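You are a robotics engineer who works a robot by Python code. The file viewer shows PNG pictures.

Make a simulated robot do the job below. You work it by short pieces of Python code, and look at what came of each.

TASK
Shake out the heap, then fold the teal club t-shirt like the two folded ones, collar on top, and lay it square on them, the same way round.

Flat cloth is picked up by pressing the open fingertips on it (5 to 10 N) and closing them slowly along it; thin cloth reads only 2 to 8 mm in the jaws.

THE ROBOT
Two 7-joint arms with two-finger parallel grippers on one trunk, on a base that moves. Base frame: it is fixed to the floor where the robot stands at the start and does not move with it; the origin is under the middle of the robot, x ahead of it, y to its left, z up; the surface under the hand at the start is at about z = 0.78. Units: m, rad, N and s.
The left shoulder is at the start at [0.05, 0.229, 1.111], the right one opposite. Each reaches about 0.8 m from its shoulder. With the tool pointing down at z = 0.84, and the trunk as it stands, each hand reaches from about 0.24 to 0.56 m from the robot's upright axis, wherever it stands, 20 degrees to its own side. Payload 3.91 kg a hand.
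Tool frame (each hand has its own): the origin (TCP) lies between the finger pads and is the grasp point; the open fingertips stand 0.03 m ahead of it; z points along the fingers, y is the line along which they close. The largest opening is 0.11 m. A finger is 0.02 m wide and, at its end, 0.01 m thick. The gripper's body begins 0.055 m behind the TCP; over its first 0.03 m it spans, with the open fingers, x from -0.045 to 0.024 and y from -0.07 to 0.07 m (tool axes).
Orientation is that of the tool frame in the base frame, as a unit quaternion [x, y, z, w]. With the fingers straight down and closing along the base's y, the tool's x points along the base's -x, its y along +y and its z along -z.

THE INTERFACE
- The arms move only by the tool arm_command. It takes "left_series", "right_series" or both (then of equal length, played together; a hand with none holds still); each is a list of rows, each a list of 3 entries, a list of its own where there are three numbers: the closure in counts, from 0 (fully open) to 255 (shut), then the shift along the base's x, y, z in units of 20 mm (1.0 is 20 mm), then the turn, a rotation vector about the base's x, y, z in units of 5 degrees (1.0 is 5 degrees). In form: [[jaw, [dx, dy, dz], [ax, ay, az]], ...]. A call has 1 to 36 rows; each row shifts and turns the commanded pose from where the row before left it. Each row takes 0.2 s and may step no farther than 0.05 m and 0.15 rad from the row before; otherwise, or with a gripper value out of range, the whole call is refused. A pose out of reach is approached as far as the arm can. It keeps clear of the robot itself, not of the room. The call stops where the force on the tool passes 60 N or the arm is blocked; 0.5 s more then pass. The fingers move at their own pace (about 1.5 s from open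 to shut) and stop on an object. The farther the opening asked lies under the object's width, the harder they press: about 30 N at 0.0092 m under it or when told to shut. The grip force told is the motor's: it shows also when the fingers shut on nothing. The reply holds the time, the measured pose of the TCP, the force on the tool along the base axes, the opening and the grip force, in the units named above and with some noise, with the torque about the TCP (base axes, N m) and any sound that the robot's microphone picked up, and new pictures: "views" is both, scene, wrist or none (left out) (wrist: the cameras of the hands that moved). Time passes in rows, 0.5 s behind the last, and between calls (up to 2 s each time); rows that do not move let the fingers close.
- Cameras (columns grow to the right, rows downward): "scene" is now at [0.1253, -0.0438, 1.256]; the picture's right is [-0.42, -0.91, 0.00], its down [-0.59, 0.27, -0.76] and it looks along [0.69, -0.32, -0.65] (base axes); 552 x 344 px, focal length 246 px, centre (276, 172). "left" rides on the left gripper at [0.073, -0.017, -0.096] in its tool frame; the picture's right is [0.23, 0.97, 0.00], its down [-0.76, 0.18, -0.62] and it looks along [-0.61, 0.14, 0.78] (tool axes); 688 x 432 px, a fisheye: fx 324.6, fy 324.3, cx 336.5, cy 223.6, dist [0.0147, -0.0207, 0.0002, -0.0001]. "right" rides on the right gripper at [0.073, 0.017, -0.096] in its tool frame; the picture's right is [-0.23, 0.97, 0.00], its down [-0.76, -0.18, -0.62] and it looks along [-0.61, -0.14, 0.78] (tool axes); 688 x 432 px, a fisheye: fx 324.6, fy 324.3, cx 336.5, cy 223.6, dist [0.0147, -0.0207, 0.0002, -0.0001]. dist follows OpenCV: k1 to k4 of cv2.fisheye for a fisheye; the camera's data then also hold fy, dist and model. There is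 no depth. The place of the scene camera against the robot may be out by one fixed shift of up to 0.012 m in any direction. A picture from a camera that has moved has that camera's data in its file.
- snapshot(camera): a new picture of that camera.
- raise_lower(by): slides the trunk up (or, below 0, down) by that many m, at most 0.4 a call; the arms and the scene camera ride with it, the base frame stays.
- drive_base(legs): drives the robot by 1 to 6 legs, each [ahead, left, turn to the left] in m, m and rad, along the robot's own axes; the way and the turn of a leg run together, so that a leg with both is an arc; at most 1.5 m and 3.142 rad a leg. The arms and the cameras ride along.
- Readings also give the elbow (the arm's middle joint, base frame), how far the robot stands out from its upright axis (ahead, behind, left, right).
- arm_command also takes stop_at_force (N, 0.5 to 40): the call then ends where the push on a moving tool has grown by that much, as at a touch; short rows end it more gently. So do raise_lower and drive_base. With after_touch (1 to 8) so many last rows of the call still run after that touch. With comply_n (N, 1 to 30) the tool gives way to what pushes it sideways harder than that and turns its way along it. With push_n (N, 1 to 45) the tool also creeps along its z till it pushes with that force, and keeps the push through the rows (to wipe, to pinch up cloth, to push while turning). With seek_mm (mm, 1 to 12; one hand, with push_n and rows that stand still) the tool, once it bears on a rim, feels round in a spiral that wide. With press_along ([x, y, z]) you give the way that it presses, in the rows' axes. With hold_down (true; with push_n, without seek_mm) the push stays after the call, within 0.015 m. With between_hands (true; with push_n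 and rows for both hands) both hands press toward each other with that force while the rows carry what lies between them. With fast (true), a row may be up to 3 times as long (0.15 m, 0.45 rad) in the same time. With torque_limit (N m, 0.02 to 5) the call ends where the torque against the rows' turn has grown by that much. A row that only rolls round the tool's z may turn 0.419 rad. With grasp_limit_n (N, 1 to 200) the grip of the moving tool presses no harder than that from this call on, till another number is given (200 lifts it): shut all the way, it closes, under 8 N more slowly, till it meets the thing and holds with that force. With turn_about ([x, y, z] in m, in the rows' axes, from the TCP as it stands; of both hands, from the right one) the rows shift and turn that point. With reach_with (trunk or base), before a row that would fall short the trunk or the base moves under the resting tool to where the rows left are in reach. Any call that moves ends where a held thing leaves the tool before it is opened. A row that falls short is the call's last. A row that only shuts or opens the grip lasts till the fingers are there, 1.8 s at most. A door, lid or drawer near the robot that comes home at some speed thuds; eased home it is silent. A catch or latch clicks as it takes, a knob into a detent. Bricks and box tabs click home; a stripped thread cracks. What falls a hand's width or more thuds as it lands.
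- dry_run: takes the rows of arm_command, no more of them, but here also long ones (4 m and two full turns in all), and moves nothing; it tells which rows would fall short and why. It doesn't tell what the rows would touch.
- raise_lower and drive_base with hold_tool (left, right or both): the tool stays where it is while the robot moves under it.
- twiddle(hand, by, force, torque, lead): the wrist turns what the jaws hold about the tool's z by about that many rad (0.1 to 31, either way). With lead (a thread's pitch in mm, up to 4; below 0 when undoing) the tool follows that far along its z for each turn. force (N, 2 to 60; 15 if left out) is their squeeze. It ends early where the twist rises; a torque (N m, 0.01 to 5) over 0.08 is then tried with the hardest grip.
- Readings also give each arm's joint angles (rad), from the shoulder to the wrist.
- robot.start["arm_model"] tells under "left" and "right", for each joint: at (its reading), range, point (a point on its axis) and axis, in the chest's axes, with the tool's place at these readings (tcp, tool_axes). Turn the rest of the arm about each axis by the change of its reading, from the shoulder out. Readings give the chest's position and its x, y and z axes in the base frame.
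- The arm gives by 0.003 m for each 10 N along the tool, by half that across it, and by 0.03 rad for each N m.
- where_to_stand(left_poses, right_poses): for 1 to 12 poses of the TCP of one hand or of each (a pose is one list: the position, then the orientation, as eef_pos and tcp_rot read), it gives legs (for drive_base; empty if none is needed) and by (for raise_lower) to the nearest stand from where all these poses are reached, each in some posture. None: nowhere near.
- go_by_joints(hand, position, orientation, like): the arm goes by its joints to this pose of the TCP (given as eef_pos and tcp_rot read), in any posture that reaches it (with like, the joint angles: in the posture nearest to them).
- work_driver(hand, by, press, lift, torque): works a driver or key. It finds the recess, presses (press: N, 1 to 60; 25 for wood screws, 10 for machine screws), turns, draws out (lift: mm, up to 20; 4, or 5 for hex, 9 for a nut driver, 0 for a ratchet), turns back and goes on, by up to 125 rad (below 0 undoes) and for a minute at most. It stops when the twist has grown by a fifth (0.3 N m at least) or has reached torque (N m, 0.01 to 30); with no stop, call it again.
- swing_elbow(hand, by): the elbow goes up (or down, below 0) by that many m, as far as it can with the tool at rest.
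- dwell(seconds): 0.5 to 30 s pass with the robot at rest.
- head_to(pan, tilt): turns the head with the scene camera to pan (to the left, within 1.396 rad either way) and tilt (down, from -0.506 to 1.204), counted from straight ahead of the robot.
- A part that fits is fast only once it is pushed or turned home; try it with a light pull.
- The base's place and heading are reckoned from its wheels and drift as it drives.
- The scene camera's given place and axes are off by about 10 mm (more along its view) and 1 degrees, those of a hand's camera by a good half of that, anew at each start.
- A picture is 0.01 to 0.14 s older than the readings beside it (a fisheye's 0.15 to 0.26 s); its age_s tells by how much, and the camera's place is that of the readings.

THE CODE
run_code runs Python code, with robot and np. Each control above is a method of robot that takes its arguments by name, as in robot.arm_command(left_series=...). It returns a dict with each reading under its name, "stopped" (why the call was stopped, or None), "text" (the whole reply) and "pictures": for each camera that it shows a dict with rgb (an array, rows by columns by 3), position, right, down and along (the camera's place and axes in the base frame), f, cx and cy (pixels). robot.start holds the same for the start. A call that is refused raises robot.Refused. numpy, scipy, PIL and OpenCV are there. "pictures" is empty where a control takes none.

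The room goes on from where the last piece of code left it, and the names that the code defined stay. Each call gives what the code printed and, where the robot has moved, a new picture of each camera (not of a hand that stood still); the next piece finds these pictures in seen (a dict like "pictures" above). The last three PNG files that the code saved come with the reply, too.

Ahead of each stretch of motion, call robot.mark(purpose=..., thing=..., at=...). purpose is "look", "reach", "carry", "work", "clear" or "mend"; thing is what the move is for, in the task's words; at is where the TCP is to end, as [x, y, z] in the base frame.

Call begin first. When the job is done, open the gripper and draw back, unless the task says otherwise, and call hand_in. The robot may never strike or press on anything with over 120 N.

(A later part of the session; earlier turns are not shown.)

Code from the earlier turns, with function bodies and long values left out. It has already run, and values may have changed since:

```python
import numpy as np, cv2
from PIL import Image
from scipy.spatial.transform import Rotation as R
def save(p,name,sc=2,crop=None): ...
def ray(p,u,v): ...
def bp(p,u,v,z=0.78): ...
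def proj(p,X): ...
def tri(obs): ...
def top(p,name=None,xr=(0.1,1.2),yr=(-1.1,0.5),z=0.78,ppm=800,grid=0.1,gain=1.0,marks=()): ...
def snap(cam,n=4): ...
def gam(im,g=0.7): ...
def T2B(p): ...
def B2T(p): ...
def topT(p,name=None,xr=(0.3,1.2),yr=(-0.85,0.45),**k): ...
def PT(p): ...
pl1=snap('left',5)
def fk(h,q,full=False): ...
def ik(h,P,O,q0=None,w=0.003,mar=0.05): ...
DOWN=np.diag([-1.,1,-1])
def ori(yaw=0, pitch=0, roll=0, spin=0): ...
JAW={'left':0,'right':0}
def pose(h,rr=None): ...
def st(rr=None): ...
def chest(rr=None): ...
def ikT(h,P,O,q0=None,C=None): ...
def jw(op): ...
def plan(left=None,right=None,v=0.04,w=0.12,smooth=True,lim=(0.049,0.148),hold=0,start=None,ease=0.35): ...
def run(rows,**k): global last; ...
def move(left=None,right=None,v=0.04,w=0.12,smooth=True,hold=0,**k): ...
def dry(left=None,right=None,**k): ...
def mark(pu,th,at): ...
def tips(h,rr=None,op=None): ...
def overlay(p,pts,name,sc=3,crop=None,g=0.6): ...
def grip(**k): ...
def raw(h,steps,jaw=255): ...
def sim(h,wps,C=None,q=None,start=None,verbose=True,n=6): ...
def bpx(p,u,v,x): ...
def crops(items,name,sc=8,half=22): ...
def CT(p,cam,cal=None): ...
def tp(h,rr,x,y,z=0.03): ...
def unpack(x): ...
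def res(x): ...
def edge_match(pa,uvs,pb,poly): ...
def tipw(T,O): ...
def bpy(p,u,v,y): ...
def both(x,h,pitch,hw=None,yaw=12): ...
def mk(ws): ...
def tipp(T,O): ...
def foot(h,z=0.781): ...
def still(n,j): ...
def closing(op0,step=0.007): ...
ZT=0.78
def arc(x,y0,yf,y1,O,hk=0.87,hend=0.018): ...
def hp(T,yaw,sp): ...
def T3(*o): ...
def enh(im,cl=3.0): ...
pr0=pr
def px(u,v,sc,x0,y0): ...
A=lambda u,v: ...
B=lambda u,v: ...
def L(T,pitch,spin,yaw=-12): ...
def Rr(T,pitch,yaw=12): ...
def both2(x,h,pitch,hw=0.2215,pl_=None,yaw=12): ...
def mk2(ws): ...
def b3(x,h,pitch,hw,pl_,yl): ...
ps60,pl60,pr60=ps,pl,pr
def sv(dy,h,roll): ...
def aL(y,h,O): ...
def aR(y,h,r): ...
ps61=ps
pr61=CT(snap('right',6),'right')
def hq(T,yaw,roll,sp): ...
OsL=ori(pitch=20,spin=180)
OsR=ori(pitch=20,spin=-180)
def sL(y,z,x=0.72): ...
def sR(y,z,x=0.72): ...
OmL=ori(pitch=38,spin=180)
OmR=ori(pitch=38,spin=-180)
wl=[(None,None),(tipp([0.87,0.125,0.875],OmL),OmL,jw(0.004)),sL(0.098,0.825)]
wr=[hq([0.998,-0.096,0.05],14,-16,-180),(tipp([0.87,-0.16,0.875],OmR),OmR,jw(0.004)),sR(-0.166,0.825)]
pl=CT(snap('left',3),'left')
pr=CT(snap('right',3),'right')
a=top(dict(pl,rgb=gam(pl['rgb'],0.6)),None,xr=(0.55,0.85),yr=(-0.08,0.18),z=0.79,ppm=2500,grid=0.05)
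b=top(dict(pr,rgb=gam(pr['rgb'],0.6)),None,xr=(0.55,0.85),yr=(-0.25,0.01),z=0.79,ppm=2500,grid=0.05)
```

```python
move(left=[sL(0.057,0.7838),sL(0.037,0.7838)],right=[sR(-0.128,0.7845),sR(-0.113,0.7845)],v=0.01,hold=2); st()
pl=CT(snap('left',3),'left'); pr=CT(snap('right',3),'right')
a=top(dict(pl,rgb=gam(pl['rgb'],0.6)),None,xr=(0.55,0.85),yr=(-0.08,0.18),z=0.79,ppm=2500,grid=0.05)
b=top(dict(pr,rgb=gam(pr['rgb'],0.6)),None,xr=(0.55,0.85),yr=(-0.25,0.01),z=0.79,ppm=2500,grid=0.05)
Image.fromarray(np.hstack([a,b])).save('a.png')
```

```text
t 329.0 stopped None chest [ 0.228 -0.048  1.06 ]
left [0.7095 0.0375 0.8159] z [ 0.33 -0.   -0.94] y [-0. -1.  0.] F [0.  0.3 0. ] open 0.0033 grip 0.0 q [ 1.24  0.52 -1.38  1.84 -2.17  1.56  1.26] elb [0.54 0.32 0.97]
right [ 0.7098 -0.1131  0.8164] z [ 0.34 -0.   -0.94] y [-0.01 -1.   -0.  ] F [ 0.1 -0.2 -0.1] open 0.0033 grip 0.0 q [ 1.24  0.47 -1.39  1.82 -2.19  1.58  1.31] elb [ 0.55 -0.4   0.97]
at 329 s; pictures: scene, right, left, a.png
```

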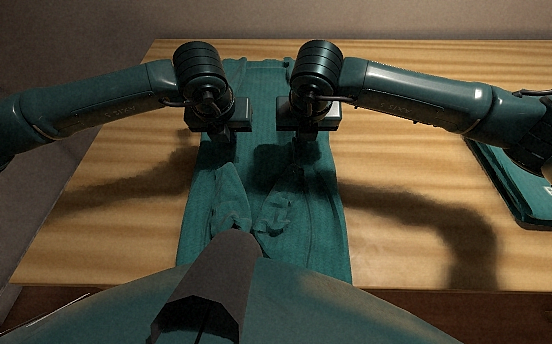

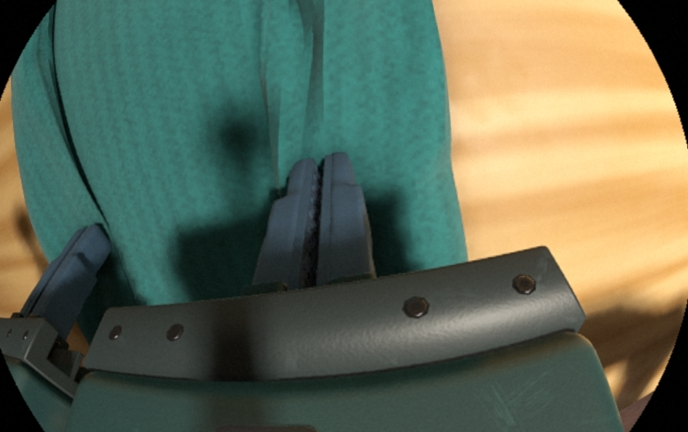

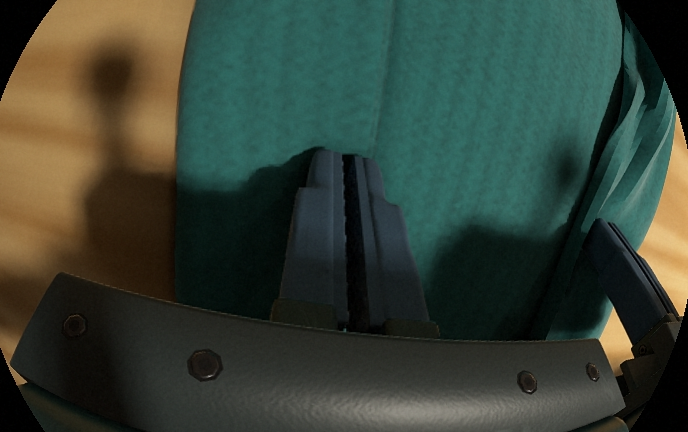

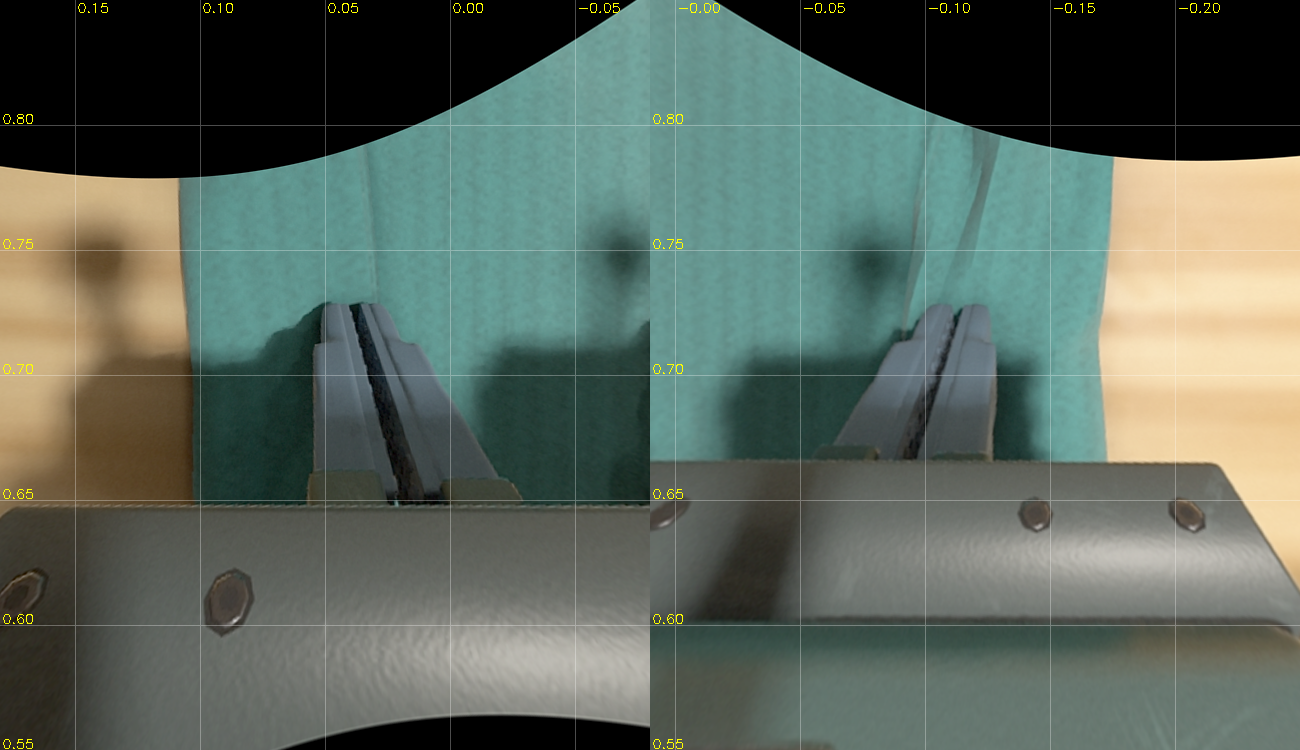

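```python
wl=[sL(0.039,0.82),(tipp([0.86,0.075,0.865],OmL),OmL,jw(0.044)),hp([0.995,0.10,0.04],0,180)]
wr=[sR(-0.115,0.82),(tipp([0.86,-0.14,0.865],OmR),OmR,jw(0.044)),hp([0.995,-0.153,0.04],0,-180)]
mark('reach','hem of the teal club t-shirt',hp([1.025,0.10,0.0],0,180)[0])
move(left=wl,right=wr,v=0.035,hold=1); st()
pl=CT(snap('left',3),'left'); pr=CT(snap('right',3),'right'); ps=CT(snap('scene',6),'scene')
a=top(dict(pl,rgb=gam(pl['rgb'],0.6)),None,xr=(0.9,1.1),yr=(-0.08,0.18),z=0.786,ppm=2500,grid=0.05)
b=top(dict(pr,rgb=gam(pr['rgb'],0.6)),None,xr=(0.9,1.1),yr=(-0.25,0.01),z=0.786,ppm=2500,grid=0.05)
Image.fromarray(np.hstack([a,b])).save('a.png')
top(dict(ps,rgb=enh(gam(ps['rgb'],0.7),1.5)),'t.png',xr=(0.35,1.1),yr=(-0.38,0.3),z=0.793,ppm=1400,grid=0.05)
```

```text
t 331.7 stopped None chest [ 0.228 -0.048  1.06 ]
left [0.9733 0.1    0.8475] z [ 0.73  0.   -0.68] y [ 0. -1. -0.] F [-0.4 -0.2 -0.4] open 0.0442 grip 0.0 q [ 1.33  0.27 -1.34  0.88 -2.4   0.89  0.78] elb [0.57 0.25 0.99]
right [ 0.973  -0.153   0.8476] z [ 0.73  0.   -0.68] y [ 0. -1.  0.] F [-0.1  0.5 -0.1] open 0.0436 grip 0.1 q [ 1.34  0.19 -1.35  0.83 -2.43  0.91  0.83] elb [ 0.58 -0.31  0.99]
at 332 s; pictures: scene, right, left, a.png, t.png
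```

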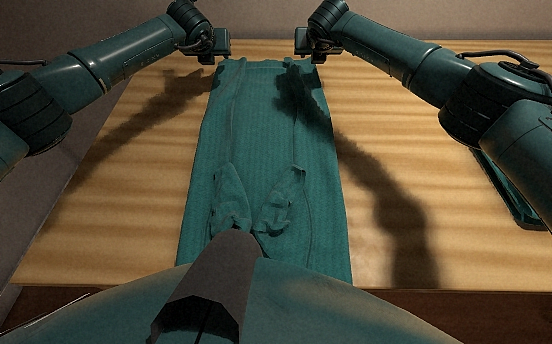

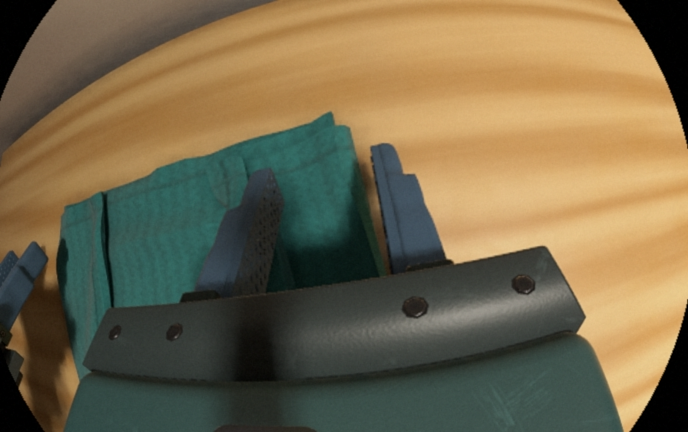

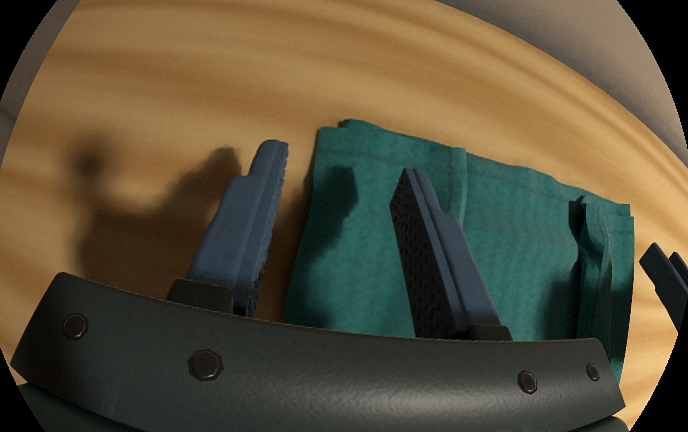

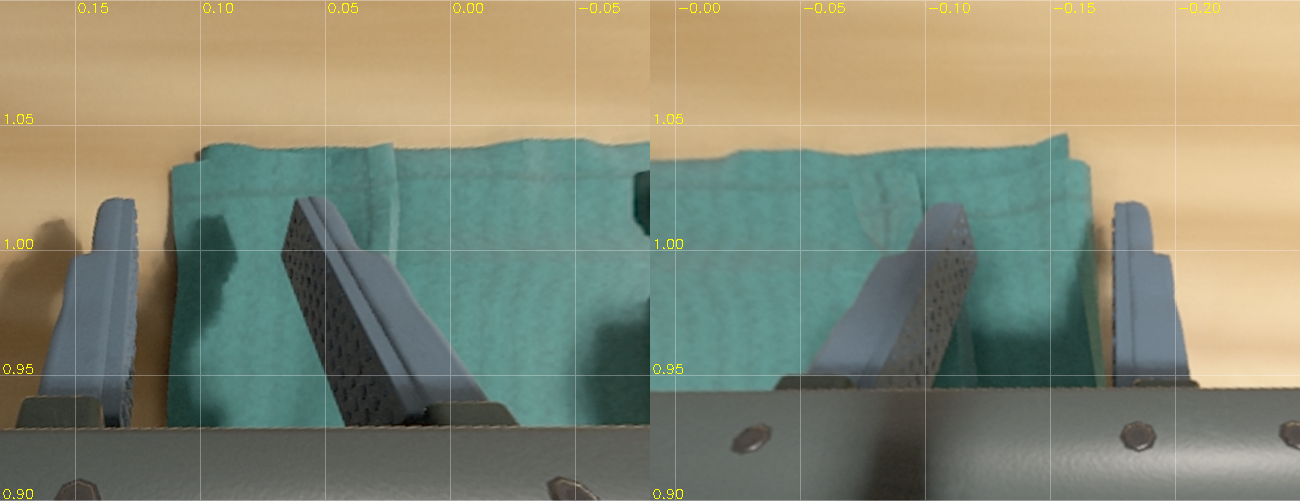

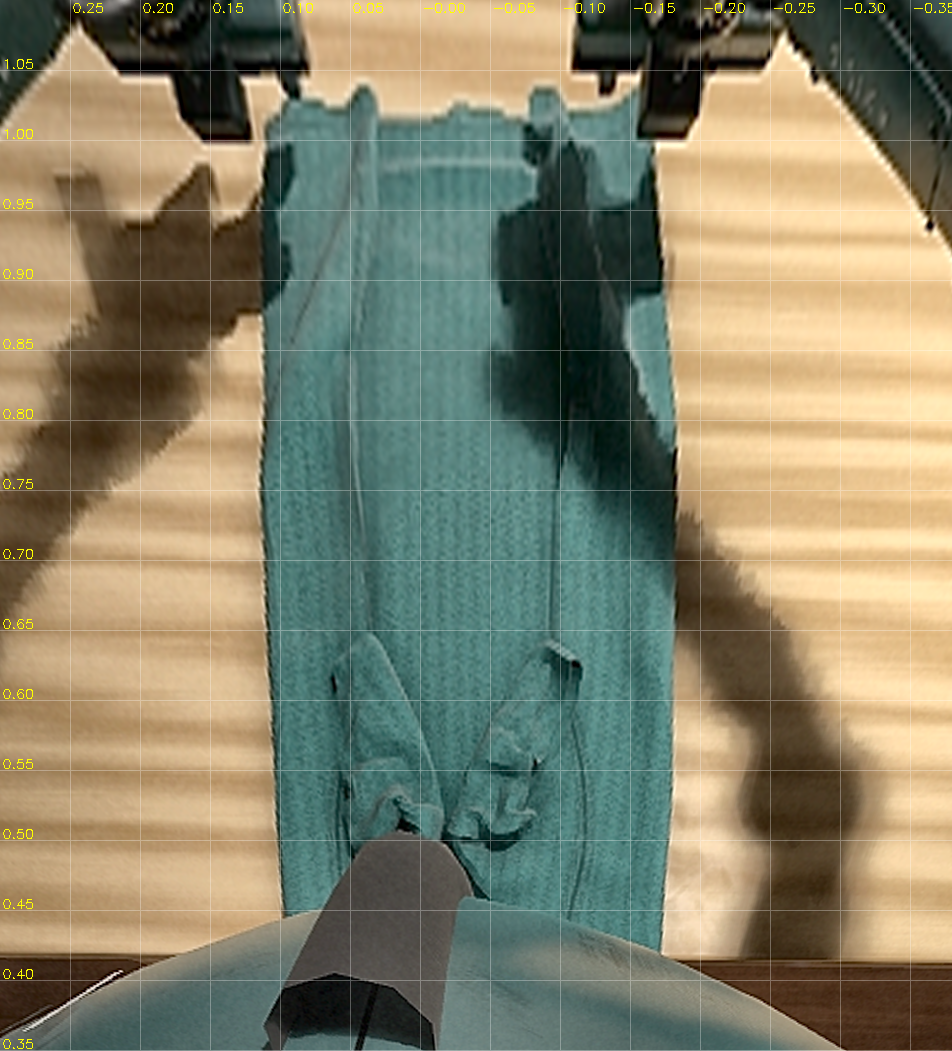

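```python
wl=[hp([1.018,0.102,0.02],0,180)+(jw(0.032),),hp([1.026,0.101,0.006],0,180)]
wr=[hp([1.018,-0.156,0.02],0,-180)+(jw(0.032),),hp([1.026,-0.155,0.006],0,-180)]
dry(wl,wr,v=0.02)
move(left=wl,right=wr,v=0.015)
run({'left_series':still(4,JAW['left']),'right_series':still(4,JAW['right'])},push_n=5,press_along=[0,0,-1]); st()
pl=CT(snap('left',3),'left'); pr=CT(snap('right',3),'right')
Image.fromarray(np.hstack([gam(pl['rgb'],0.6),gam(pr['rgb'],0.7)])).save('a.png')
```

```text
3 rows
every row is in reach
t 334.2 stopped None chest [ 0.228 -0.048  1.06 ]
left [1.0039 0.1005 0.809 ] z [ 0.74 -0.   -0.68] y [ 0. -1.  0.] F [-0.8  0.6  4.5] open 0.0321 grip 0.0 q [ 1.31  0.05 -1.31  0.4  -2.29  0.67  0.55] elb [0.58 0.18 0.99]
right [ 1.0044 -0.1548  0.8089] z [ 0.73 -0.   -0.68] y [-0. -1. -0.] F [-0.4 -0.5  3.3] open 0.0315 grip 0.0 q [ 1.34 -0.12 -1.29  0.17 -2.28  0.63  0.51] elb [ 0.58 -0.22  1.  ]
at 334 s; pictures: scene, right, left, a.png
```

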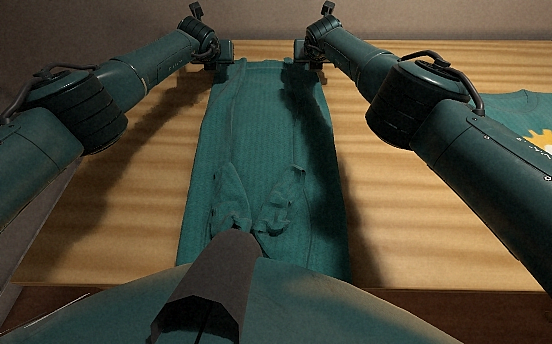

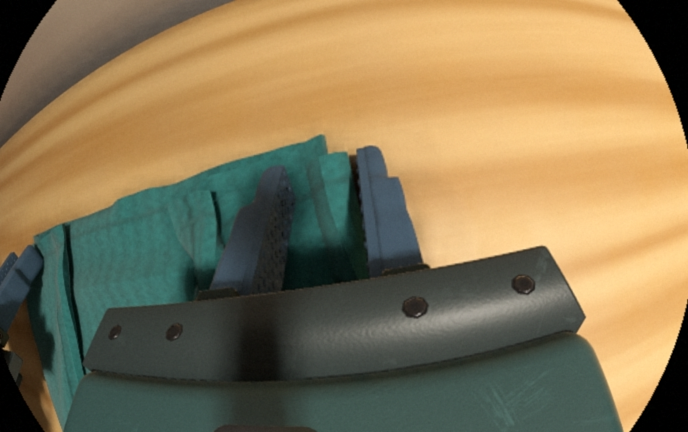

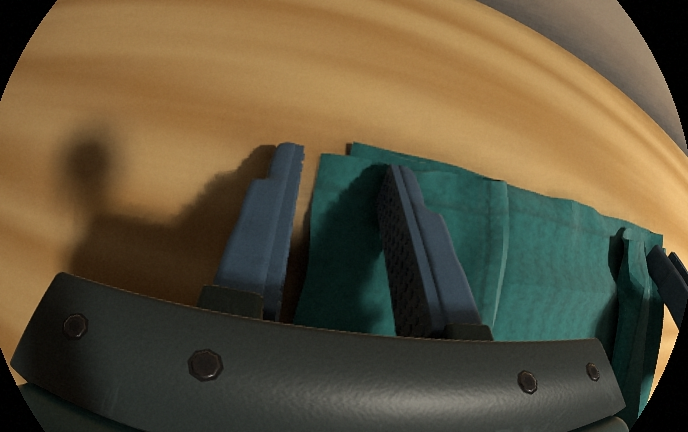

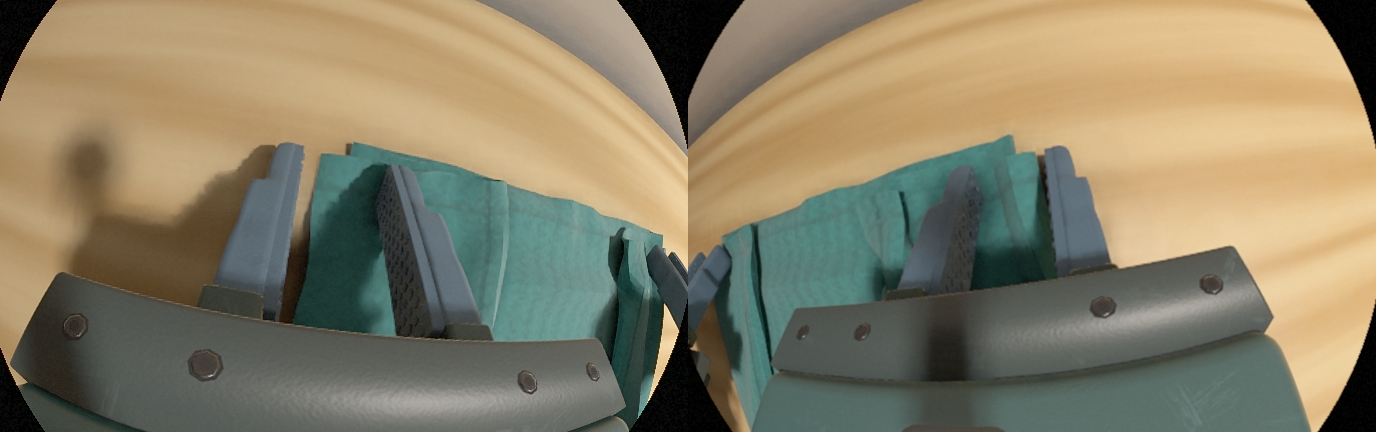

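```python
mark('work','teal club t-shirt (fold in half)',[0.40,-0.03,0.82])
def cl(s): return [[jw(0.018),(T2B([0,s*0.004,0])/0.02).tolist(),[0,0,0]],[255,(T2B([0,s*0.003,0])/0.02).tolist(),[0,0,0]],[255,[0,0,0],[0,0,0]]]
run({'left_series':cl(-1),'right_series':cl(1)}); st()
move(left=[hp([1.008,0.091,0.04],0,180)],right=[hp([1.008,-0.146,0.04],0,-180)],v=0.02,hold=1); st()
pl=CT(snap('left',3),'left'); pr=CT(snap('right',3),'right')
Image.fromarray(np.hstack([gam(pl['rgb'],0.6),gam(pr['rgb'],0.7)])).save('a.png')
```

```text
t 335.1 stopped None chest [ 0.228 -0.048  1.059]
left [1.0041 0.0935 0.8095] z [ 0.74 -0.   -0.68] y [ 0.   -1.    0.01] F [-0.6 -1.   3.3] open 0.0 grip 22.8 q [ 1.32  0.03 -1.31  0.38 -2.28  0.67  0.55] elb [0.58 0.17 0.99]
right [ 1.0025 -0.1487  0.8082] z [ 0.73 -0.   -0.68] y [-0.01 -1.   -0.  ] F [-0.2 -1.   4.7] open 0.0035 grip 30.0 q [ 1.34 -0.11 -1.36  0.2  -2.25  0.64  0.55] elb [ 0.58 -0.22  0.99]
t 336.3 stopped None chest [ 0.228 -0.048  1.059]
left [0.9855 0.0917 0.8449] z [ 0.73 -0.   -0.68] y [-0. -1.  0.] F [-0.3  0.  -0.2] open 0.0 grip 23.0 q [ 1.34  0.2  -1.34  0.74 -2.36  0.84  0.73] elb [0.58 0.23 0.99]
right [ 0.9873 -0.1451  0.8456] z [ 0.73  0.   -0.69] y [ 0. -1. -0.] F [-0.2  0.  -0.1] open 0.0033 grip 29.9 q [ 1.37  0.1  -1.41  0.66 -2.34  0.84  0.78] elb [ 0.58 -0.29  1.  ]
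at 336 s; pictures: scene, right, left, a.png
```

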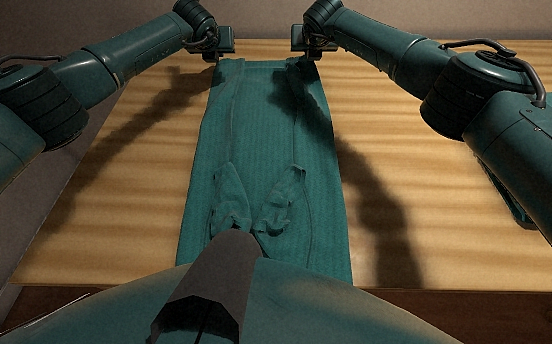

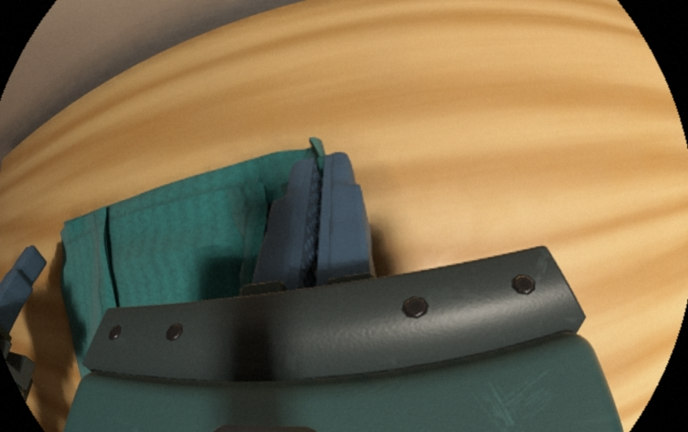

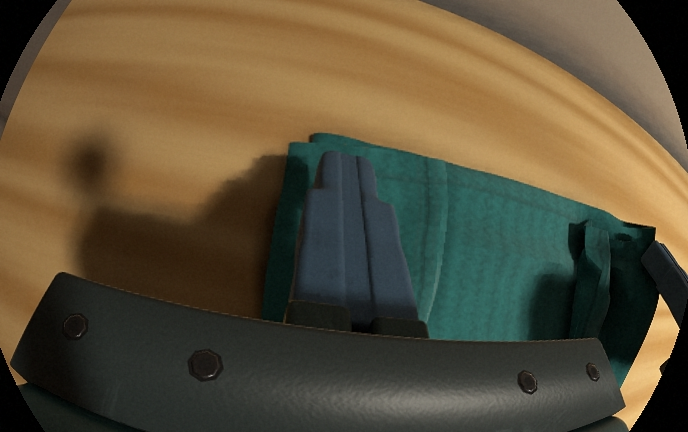

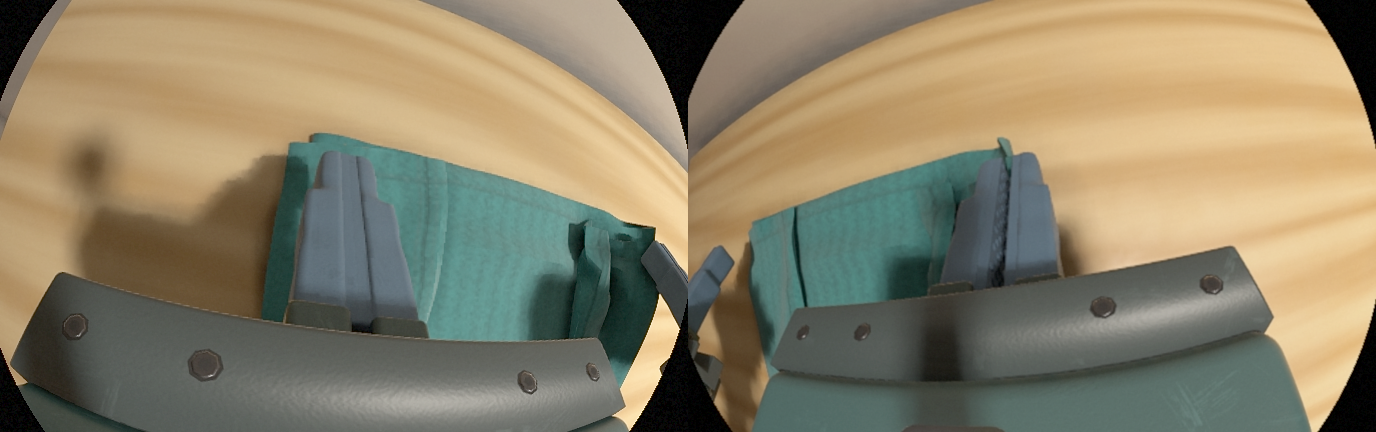

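```python
top(dict(pl,rgb=gam(pl['rgb'],0.6)),'t.png',xr=(0.9,1.1),yr=(-0.08,0.18),z=0.784,ppm=3000,grid=0.05)
print(bp(pl,289,143,0.784).round(4),bp(pl,275,230,0.784).round(4),bp(pl,310,135,0.784).round(4))
```

```text
[1.0324 0.1175 0.784 ] [0.9862 0.1158 0.784 ] [1.0393 0.1075 0.784 ]
at 336 s; pictures: t.png
```

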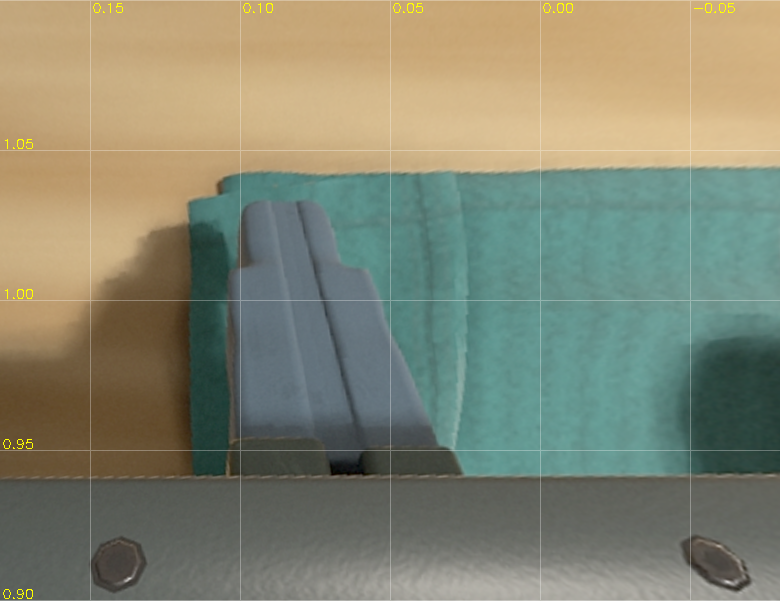

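```python
mark('mend','hem of the teal club t-shirt',hq([1.021,0.101,0.0],0,-4,180)[0])
move(left=[hq([1.014,0.10,0.03],0,-4,180)+(jw(0.042),),hq([1.021,0.102,0.006],0,-4,180)],v=0.012,hold=1)
run({'left_series':still(4,JAW['left'])},push_n=7,press_along=[0,0,-1]); st(); print(tips('left').round(4)[[0,4]])
pl=CT(snap('left',2),'left'); a=gam(pl['rgb'],0.6)
rows=[[jw(o),(T2B([0,-0.003,0])/0.02).tolist(),[0,0,0]] for o in(0.034,0.026,0.018,0.010)]+[[255,[0,0,0],[0,0,0]]]*2
run({'left_series':rows},push_n=7,press_along=[0,0,-1]); st()
pl=CT(snap('left',2),'left')
Image.fromarray(np.hstack([a,gam(pl['rgb'],0.6)])).save('a.png')
```

```text
t 338.8 stopped None chest [ 0.228 -0.048  1.059]
left [0.9994 0.1035 0.8073] z [ 0.73 -0.05 -0.68] y [-0.   -1.    0.07] F [-2.   0.6  6. ] open 0.0422 grip 0.0 q [ 1.3   0.12 -1.3   0.5  -2.26  0.67  0.58] elb [0.58 0.2  0.98]
right [ 0.9869 -0.1453  0.8458] z [ 0.73  0.   -0.68] y [ 0. -1. -0.] F [-0.3  0.2  0. ] open 0.0033 grip 29.9 q [ 1.37  0.1  -1.41  0.66 -2.34  0.84  0.78] elb [ 0.58 -0.29  1.  ]
[[1.0282 0.1237 0.7928]
 [1.0282 0.0816 0.7957]]
t 344.9 stopped None chest [ 0.228 -0.048  1.059]
left [0.9992 0.092  0.8085] z [ 0.74 -0.05 -0.67] y [-0.   -1.    0.07] F [-0.4  1.4  7.1] open 0.0044 grip 10.3 q [ 1.3   0.1  -1.31  0.5  -2.28  0.67  0.61] elb [0.58 0.19 0.98]
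right [ 0.9869 -0.1453  0.8459] z [ 0.73  0.   -0.68] y [ 0. -1. -0.] F [-0.1  0.3 -0.2] open 0.0033 grip 29.8 q [ 1.37  0.1  -1.41  0.66 -2.34  0.84  0.78] elb [ 0.58 -0.29  1.  ]
at 345 s; pictures: scene, left, a.png
```

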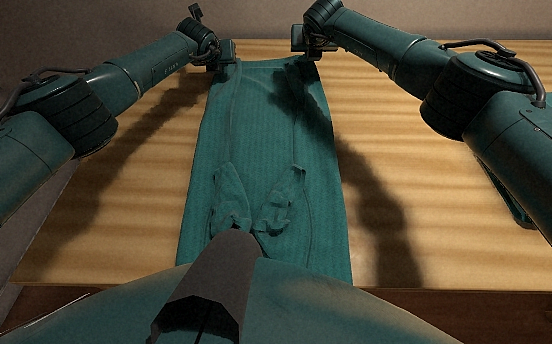

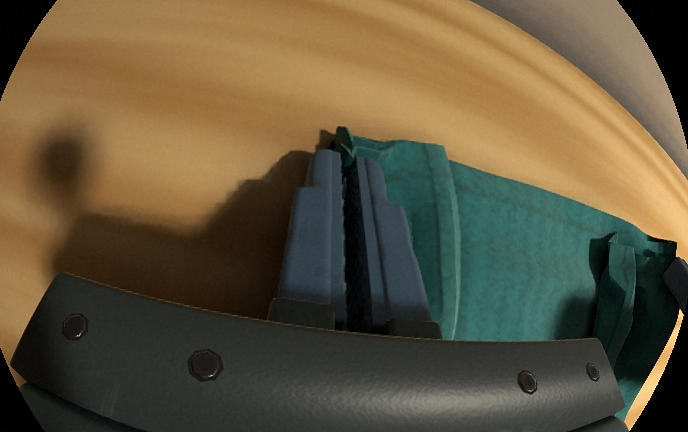

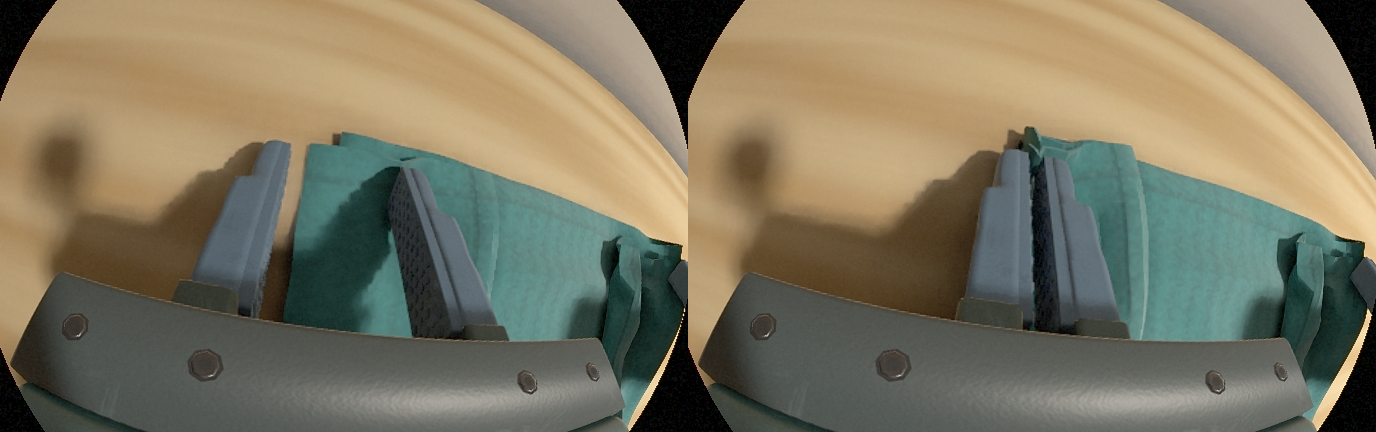

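```python
Image.fromarray(np.vstack([np.hstack([gam(pl60['rgb'],0.5),gam(pr0['rgb'],0.6)]),np.hstack([gam(pr60['rgb'],0.6),gam(CT(pl1,'left')['rgb'],0.5)])])).save('a.png')
print(pl60['position'],pr0['position'],pr60['position'])
```

```text
[0.57252312 0.26272109 1.01963695] [ 0.51071298 -0.33337492  1.24438598] [ 0.58022381 -0.35672672  1.03514474]
at 345 s; pictures: a.png
```

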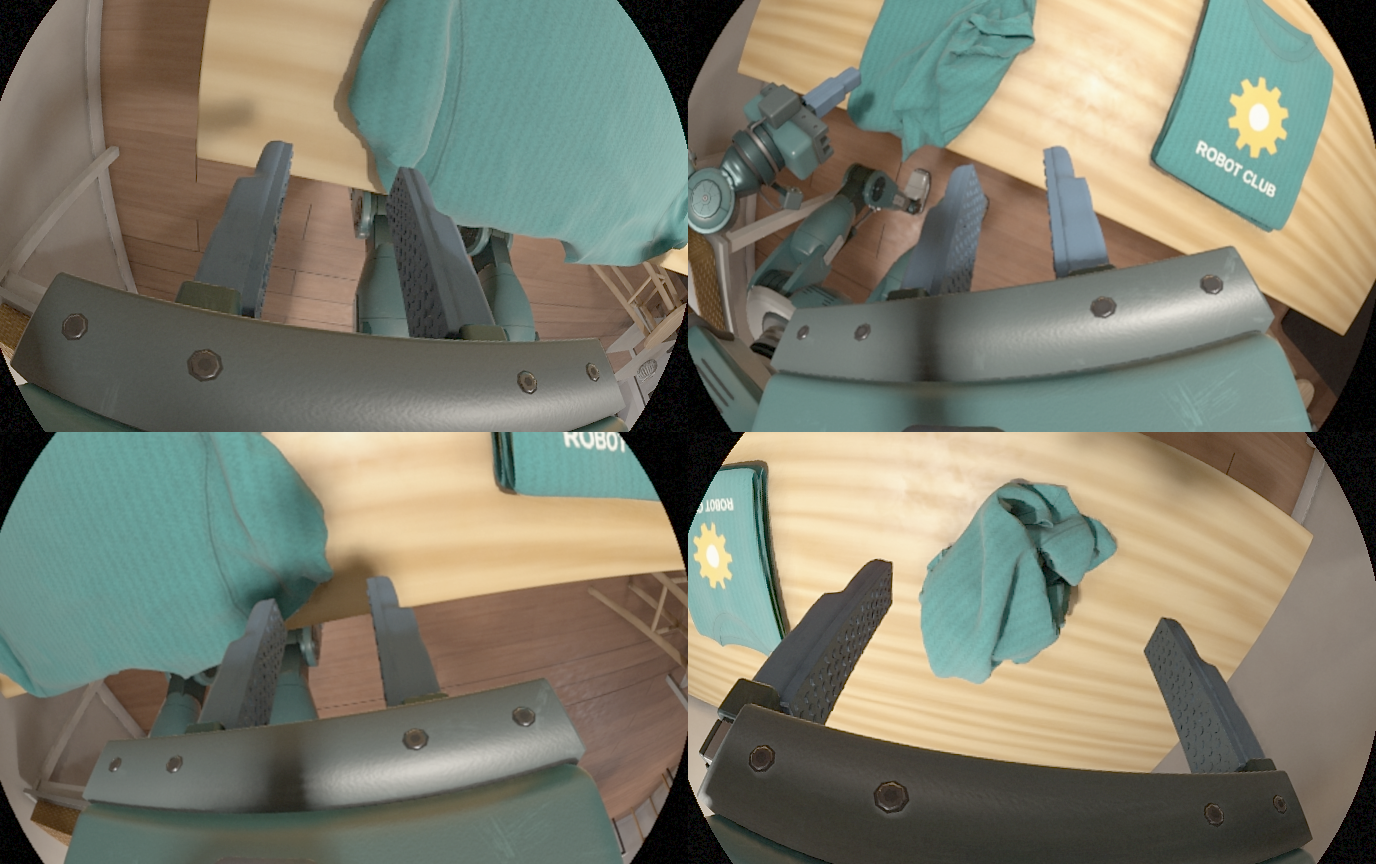

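```python
save(gam(pr60['rgb'],0.5),'a.png',5,(10,230,180,420)); save(gam(pl60['rgb'],0.5),'b.png',5,(0,130,170,360))
def vert(p,foot_uv,top_uv):
    F=bp(p,*foot_uv,0.0); zs=np.arange(0,1.3,0.005); uv=proj(p,np.stack([np.full_like(zs,F[0]),np.full_like(zs,F[1]),zs],1)); e=np.linalg.norm(uv-top_uv,axis=1); i=e.argmin(); print(F.round(3),zs[i],e[i].round(1))
vert(pr60,(103,248),(28,358)); vert(pl60,(115,152),(5,280))
```

```text
[-0.121  1.092  0.   ] 0.735 13.8
[-0.068  1.025  0.   ] 0.705 1.3
at 345 s; pictures: a.png, b.png
```

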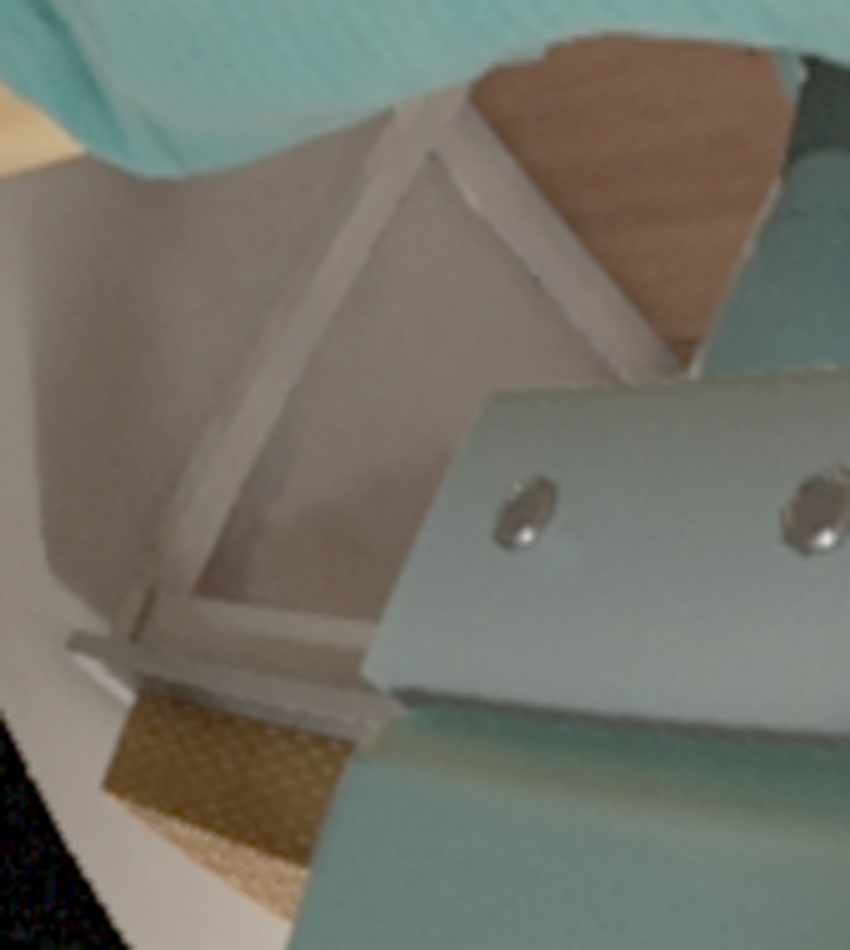

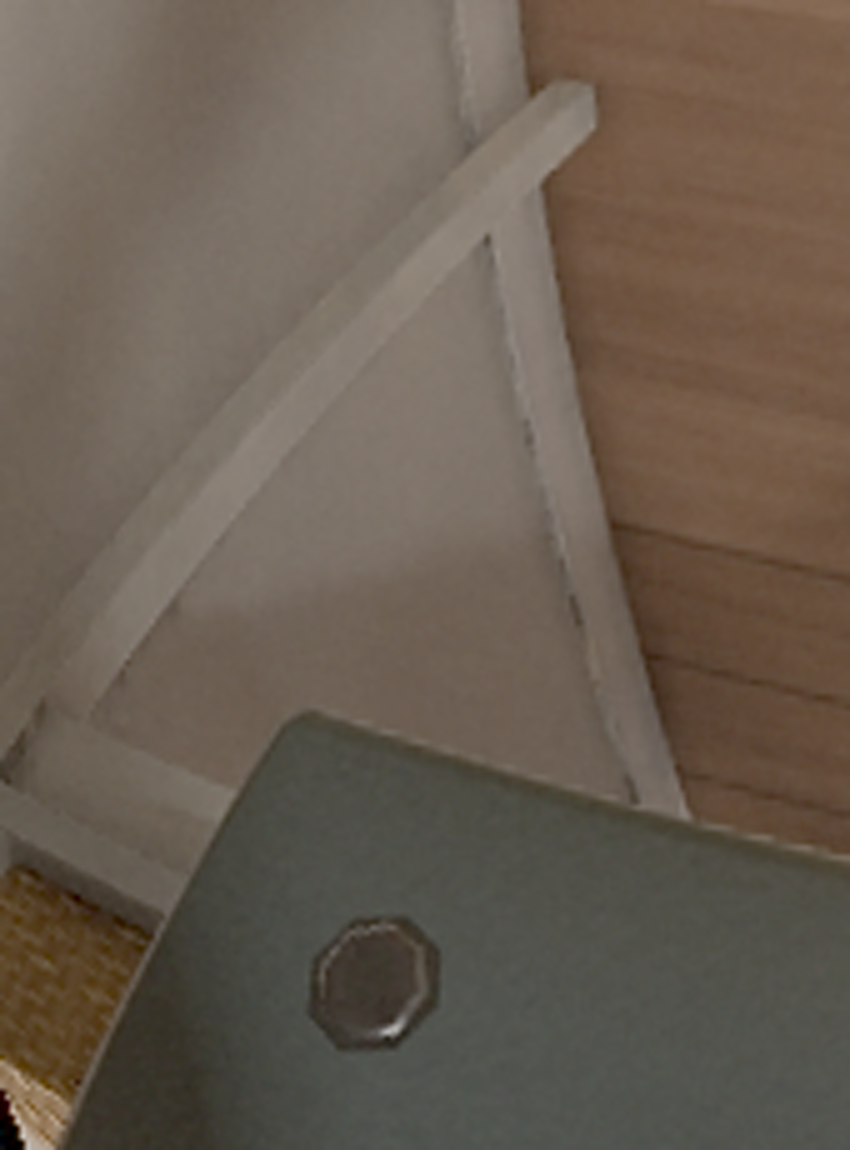

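```python
def hf(x,h,pitch,yaw,yl=0.084,yr=-0.154):
    a=ori(yaw=-yaw,pitch=pitch,spin=180); b=ori(yaw=yaw,pitch=pitch,spin=-180)
    return (tipp([x,yl,ZT+h],a),a),(tipp([x,yr,ZT+h],b),b)
def oflip(pitch,lean,spin): return R.from_euler('y',-pitch,degrees=True).as_matrix()@R.from_euler('x',lean,degrees=True).as_matrix()@R.from_euler('z',spin,degrees=True).as_matrix()@DOWN
up=[hf(0.985,0.05,47,0,0.090,-0.146),hf(0.92,0.10,48,4,0.088,-0.149),hf(0.84,0.13,50,8,0.086,-0.152)]
q={}
for i,h in enumerate(('left','right')): q[h]=sim(h,[w[i] for w in up])
for C in((-0.002,-0.048,1.18),(-0.002,-0.048,1.12),(-0.06,-0.048,1.12)):
  print(C)
  dn=[hf(0.61,0.25,50,8),hf(0.54,0.16,55,15),hf(0.47,0.08,60,22),hf(0.42,0.035,62,25)]
  for i,h in enumerate(('left','right')):
    s=1 if i==0 else -1
    Og=oflip(65,-s*22,s*90); y=-0.036+s*0.11
    ws=[w[i] for w in dn[1:]]+[(tipp([0.36,y,0.83],ori(yaw=-s*24,pitch=63,spin=s*135)),ori(yaw=-s*24,pitch=63,spin=s*135)),(tipp([0.36,y,0.785],Og),Og),(tipp([0.415,y,0.785],Og),Og)]
    sim(h,ws,C=C,q=q[h],start=dn[0][i])
```

```text
left [0.96 0.09 0.85] [ 1.33  0.29 -1.35  0.95 -2.42  0.93  0.83] err 0.0 0.0
left [0.9  0.09 0.9 ] [ 1.35  0.51 -1.34  1.42 -2.42  1.11  0.93] err 0.0 0.0
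left [0.82 0.09 0.93] [ 1.35  0.69 -1.31  1.83 -2.44  1.23  1.04] err 0.0 0.0
right [ 0.96 -0.15  0.85] [ 1.37  0.21 -1.43  0.91 -2.41  0.93  0.91] err 0.0 0.0
right [ 0.9  -0.15  0.9 ] [ 1.4   0.45 -1.42  1.4  -2.42  1.11  1.02] err 0.0 0.0
right [ 0.82 -0.16  0.93] [ 1.41  0.63 -1.4   1.82 -2.44  1.24  1.12] err 0.0 0.0
(-0.002, -0.048, 1.18)
left [0.52 0.09 0.96] [ 1.09  0.86 -1.41  2.09 -2.81  1.05  1.2 ] err 0.0 0.0
left [0.45 0.09 0.88] [-0.19 -0.25  0.05  2.16 -2.81  1.05 -0.63] err 0.005 0.07
left [0.4  0.1  0.83] [-0.4  -0.16  0.04  2.14 -2.6   0.84 -0.77] err 0.0 0.0
left [0.34 0.08 0.84] [-0.61  0.11 -0.16  2.3  -2.8   0.62 -1.18] err 0.0 0.0
left [0.33 0.09 0.8 ] [-0.6   0.24 -0.24  2.11 -2.81  0.32 -1.69] err 0.0 0.0
left [0.39 0.09 0.8 ] [-0.41  0.23 -0.24  2.02 -2.78  0.4  -1.67] err 0.0 0.0
right [ 0.52 -0.16  0.96] [ 1.3   0.79 -1.65  2.07 -2.81  1.06  1.38] err 0.0 0.01
right [ 0.45 -0.16  0.88] [-0.21 -0.35  0.05  2.14 -2.81  1.03 -0.73] err 0.008 0.1
right [ 0.4  -0.17  0.83] [-0.41 -0.28  0.02  2.13 -2.66  0.85 -0.84] err 0.002 0.02
right [ 0.34 -0.16  0.84] [-0.63 -0.04 -0.18  2.29 -2.81  0.65 -1.31] err 0.0 0.0
right [ 0.33 -0.16  0.8 ] [-0.6   0.13 -0.25  2.1  -2.81  0.35 -1.79] err 0.0 0.0
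right [ 0.39 -0.16  0.8 ] [-0.42  0.11 -0.24  2.01 -2.79  0.43 -1.78] err 0.0 0.0
(-0.002, -0.048, 1.12)
left [0.52 0.09 0.96] [ 1.21  0.88 -1.34  2.15 -2.64  1.14  1.14] err 0.0 0.0
left [0.45 0.09 0.88] [-0.07  0.15 -0.14  2.28 -2.81  1.14 -0.13] err 0.003 0.04
left [0.4  0.1  0.83] [-0.36 -0.1  -0.01  2.32 -2.72  1.   -0.55] err 0.002 0.02
left [0.34 0.08 0.84] [-0.58  0.04 -0.14  2.46 -2.81  0.82 -1.18] err 0.006 0.01
left [0.33 0.09 0.8 ] [-0.63  0.18 -0.19  2.32 -2.81  0.53 -1.72] err 0.0 0.0
left [0.39 0.09 0.8 ] [-0.42  0.16 -0.18  2.21 -2.79  0.62 -1.7 ] err 0.0 0.0
right [ 0.52 -0.16  0.96] [ 1.29  0.8  -1.44  2.13 -2.65  1.18  1.22] err 0.0 0.0
right [ 0.45 -0.16  0.88] [-0.05  0.15 -0.2   2.26 -2.81  1.14 -0.11] err 0.007 0.08
right [ 0.4  -0.17  0.83] [-0.37 -0.34  0.    2.31 -2.78  1.04 -0.75] err 0.006 0.07
right [ 0.34 -0.16  0.84] [-0.62 -0.26 -0.13  2.46 -2.81  0.9  -1.47] err 0.003 0.01
right [ 0.33 -0.16  0.8 ] [-0.64  0.03 -0.21  2.31 -2.81  0.56 -1.86] err 0.0 0.0
right [ 0.39 -0.16  0.8 ] [-0.43  0.   -0.18  2.2  -2.81  0.66 -1.83] err 0.0 0.0
(-0.06, -0.048, 1.12)
left [0.52 0.09 0.96] [ 1.23  0.79 -1.33  1.92 -2.57  1.04  1.02] err 0.0 0.0
left [0.45 0.09 0.88] [ 0.22  0.49 -0.43  2.09 -2.81  1.02  0.29] err 0.001 0.01
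left [0.4  0.1  0.83] [-0.12  0.25 -0.2   2.15 -2.78  0.9  -0.13] err 0.001 0.01
left [0.34 0.08 0.84] [-0.36 -0.02 -0.1   2.36 -2.81  0.97 -1.18] err 0.0 0.0
left [0.33 0.09 0.8 ] [-0.41  0.19 -0.19  2.21 -2.81  0.62 -1.65] err 0.0 0.0
left [0.39 0.09 0.8 ] [-0.21  0.17 -0.2   2.07 -2.78  0.67 -1.64] err 0.0 0.0
right [ 0.52 -0.16  0.96] [ 1.3   0.72 -1.42  1.9  -2.59  1.06  1.11] err 0.0 0.0
right [ 0.45 -0.16  0.88] [ 0.28  0.48 -0.5   2.07 -2.81  1.03  0.33] err 0.004 0.05
right [ 0.4  -0.17  0.83] [-0.16 -0.26  0.01  2.14 -2.81  1.05 -0.64] err 0.004 0.05
right [ 0.34 -0.16  0.84] [-0.39 -0.35 -0.04  2.34 -2.81  1.03 -1.51] err 0.001 0.01
right [ 0.33 -0.16  0.8 ] [-0.43 -0.06 -0.14  2.19 -2.76  0.69 -1.93] err 0.0 0.0
right [ 0.39 -0.16  0.8 ] [-0.24 -0.08 -0.12  2.06 -2.76  0.74 -1.91] err 0.0 0.0
at 345 s; pictures: none, as the robot has not moved
```

```python
def elbowT(h,qq,C):
    m=robot.start['arm_model'][h]; Rm=np.eye(3); t=np.zeros(3)
    for k in range(3):
        r=R.from_rotvec(np.array(m['axis'][k])*(qq[k]-m['at'][k])).as_matrix(); p=np.array(m['point'][k]); t=t+Rm@(p-r@p); Rm=Rm@r
    return (Rm@np.array(m['point'][3])+t+np.array(C)).round(2)
for C,lean in(((-0.10,-0.048,1.06),22),((-0.10,-0.048,1.0),22),((-0.06,-0.048,1.0),30),((-0.14,-0.048,1.06),25)):
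  print(C,lean)
  dn=[hf(0.61,0.25,50,8),hf(0.54,0.16,55,15),hf(0.47,0.08,58,22),hf(0.42,0.035,60,25)]
  for i,h in enumerate(('left',)):
    s=1 if i==0 else -1
    Og=oflip(58,-s*lean,s*90); y=-0.036+s*0.11
    ws=[w[i] for w in dn[1:]]+[(tipp([0.37,y,0.83],ori(yaw=-s*24,pitch=60,spin=s*135)),ori(yaw=-s*24,pitch=60,spin=s*135)),(tipp([0.37,y,0.785],Og),Og),(tipp([0.415,y,0.785],Og),Og)]
    qq=q[h]; p0=dn[0][i]
    for w in ws:
        qq=sim(h,[w],C=C,q=qq,start=p0,verbose=False); p0=w; print('  ',w[0].round(2),qq.round(2),elbowT(h,qq,C))
```

```text
(-0.1, -0.048, 1.06) 22
   [0.52 0.09 0.96] [ 1.35  0.71 -1.25  1.76 -2.39  1.07  0.86] [0.19 0.37 1.01]
   [0.45 0.09 0.88] [ 1.11  0.89 -1.3   2.02 -2.65  0.89  0.98] [0.14 0.41 0.97]
   [0.4  0.09 0.83] [ 0.58  0.88 -0.91  2.14 -2.81  0.87  0.78] [0.08 0.41 0.89]
   [0.35 0.08 0.84] [ 0.09  0.43 -0.33  2.34 -2.81  1.18 -0.57] [-0.01  0.31  0.78]
   [0.35 0.09 0.8 ] [-0.1   0.13 -0.16  2.25 -2.81  1.09 -1.53] [-0.06  0.22  0.75]
   [0.39 0.09 0.8 ] [ 0.04  0.12 -0.16  2.1  -2.79  1.08 -1.55] [-0.02  0.21  0.75]
(-0.1, -0.048, 1.0) 22
   [0.52 0.09 0.96] [ 1.44  0.69 -1.19  1.74 -2.28  1.17  0.79] [0.2  0.36 0.98]
   [0.45 0.09 0.88] [ 1.22  0.9  -1.23  2.06 -2.48  0.99  0.9 ] [0.15 0.41 0.93]
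   [0.4  0.09 0.83] [ 1.05  1.   -1.26  2.22 -2.69  0.9   1.01] [0.11 0.43 0.91]
   [0.35 0.08 0.84] [ 1.21  1.05 -1.44  2.41 -2.77  1.03  0.42] [0.11 0.44 0.94]
   [0.35 0.09 0.8 ] [ 0.33  0.78 -0.62  2.36 -2.81  1.07 -0.72] [0.04 0.39 0.79]
   [0.39 0.09 0.8 ] [ 0.44  0.72 -0.64  2.2  -2.74  1.03 -0.79] [0.07 0.38 0.79]
(-0.06, -0.048, 1.0) 30
   [0.52 0.09 0.96] [ 1.44  0.76 -1.19  1.91 -2.29  1.23  0.89] [0.23 0.38 0.98]
   [0.45 0.09 0.88] [ 1.21  0.96 -1.25  2.21 -2.52  1.05  0.99] [0.17 0.42 0.94]
   [0.4  0.09 0.83] [ 1.04  1.07 -1.29  2.36 -2.77  0.96  1.1 ] [0.14 0.44 0.92]
   [0.35 0.08 0.84] [ 1.16  1.07 -1.4   2.46 -2.75  1.04  0.4 ] [0.14 0.44 0.94]
   [0.35 0.09 0.8 ] [ 0.4   1.07 -0.81  2.44 -2.81  0.79 -0.49] [0.06 0.45 0.86]
   [0.39 0.09 0.8 ] [ 0.52  1.   -0.84  2.3  -2.69  0.76 -0.59] [0.09 0.43 0.85]
(-0.14, -0.048, 1.06) 25
   [0.52 0.09 0.96] [ 1.36  0.63 -1.24  1.58 -2.36  1.01  0.76] [0.17 0.35 1.01]
   [0.45 0.09 0.88] [ 1.12  0.82 -1.27  1.86 -2.58  0.84  0.87] [0.12 0.39 0.97]
   [0.4  0.09 0.83] [ 0.95  0.91 -1.27  2.   -2.8   0.75  0.98] [0.08 0.41 0.94]
   [0.35 0.08 0.84] [ 0.47  0.78 -0.75  2.2  -2.81  1.01 -0.11] [0.03 0.39 0.86]
   [0.35 0.09 0.8 ] [ 0.35  0.78 -0.73  2.11 -2.81  0.78 -0.75] [0.   0.39 0.85]
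   [0.39 0.09 0.8 ] [ 0.48  0.73 -0.77  1.95 -2.72  0.74 -0.82] [0.03 0.38 0.85]
at 345 s; pictures: none, as the robot has not moved
```

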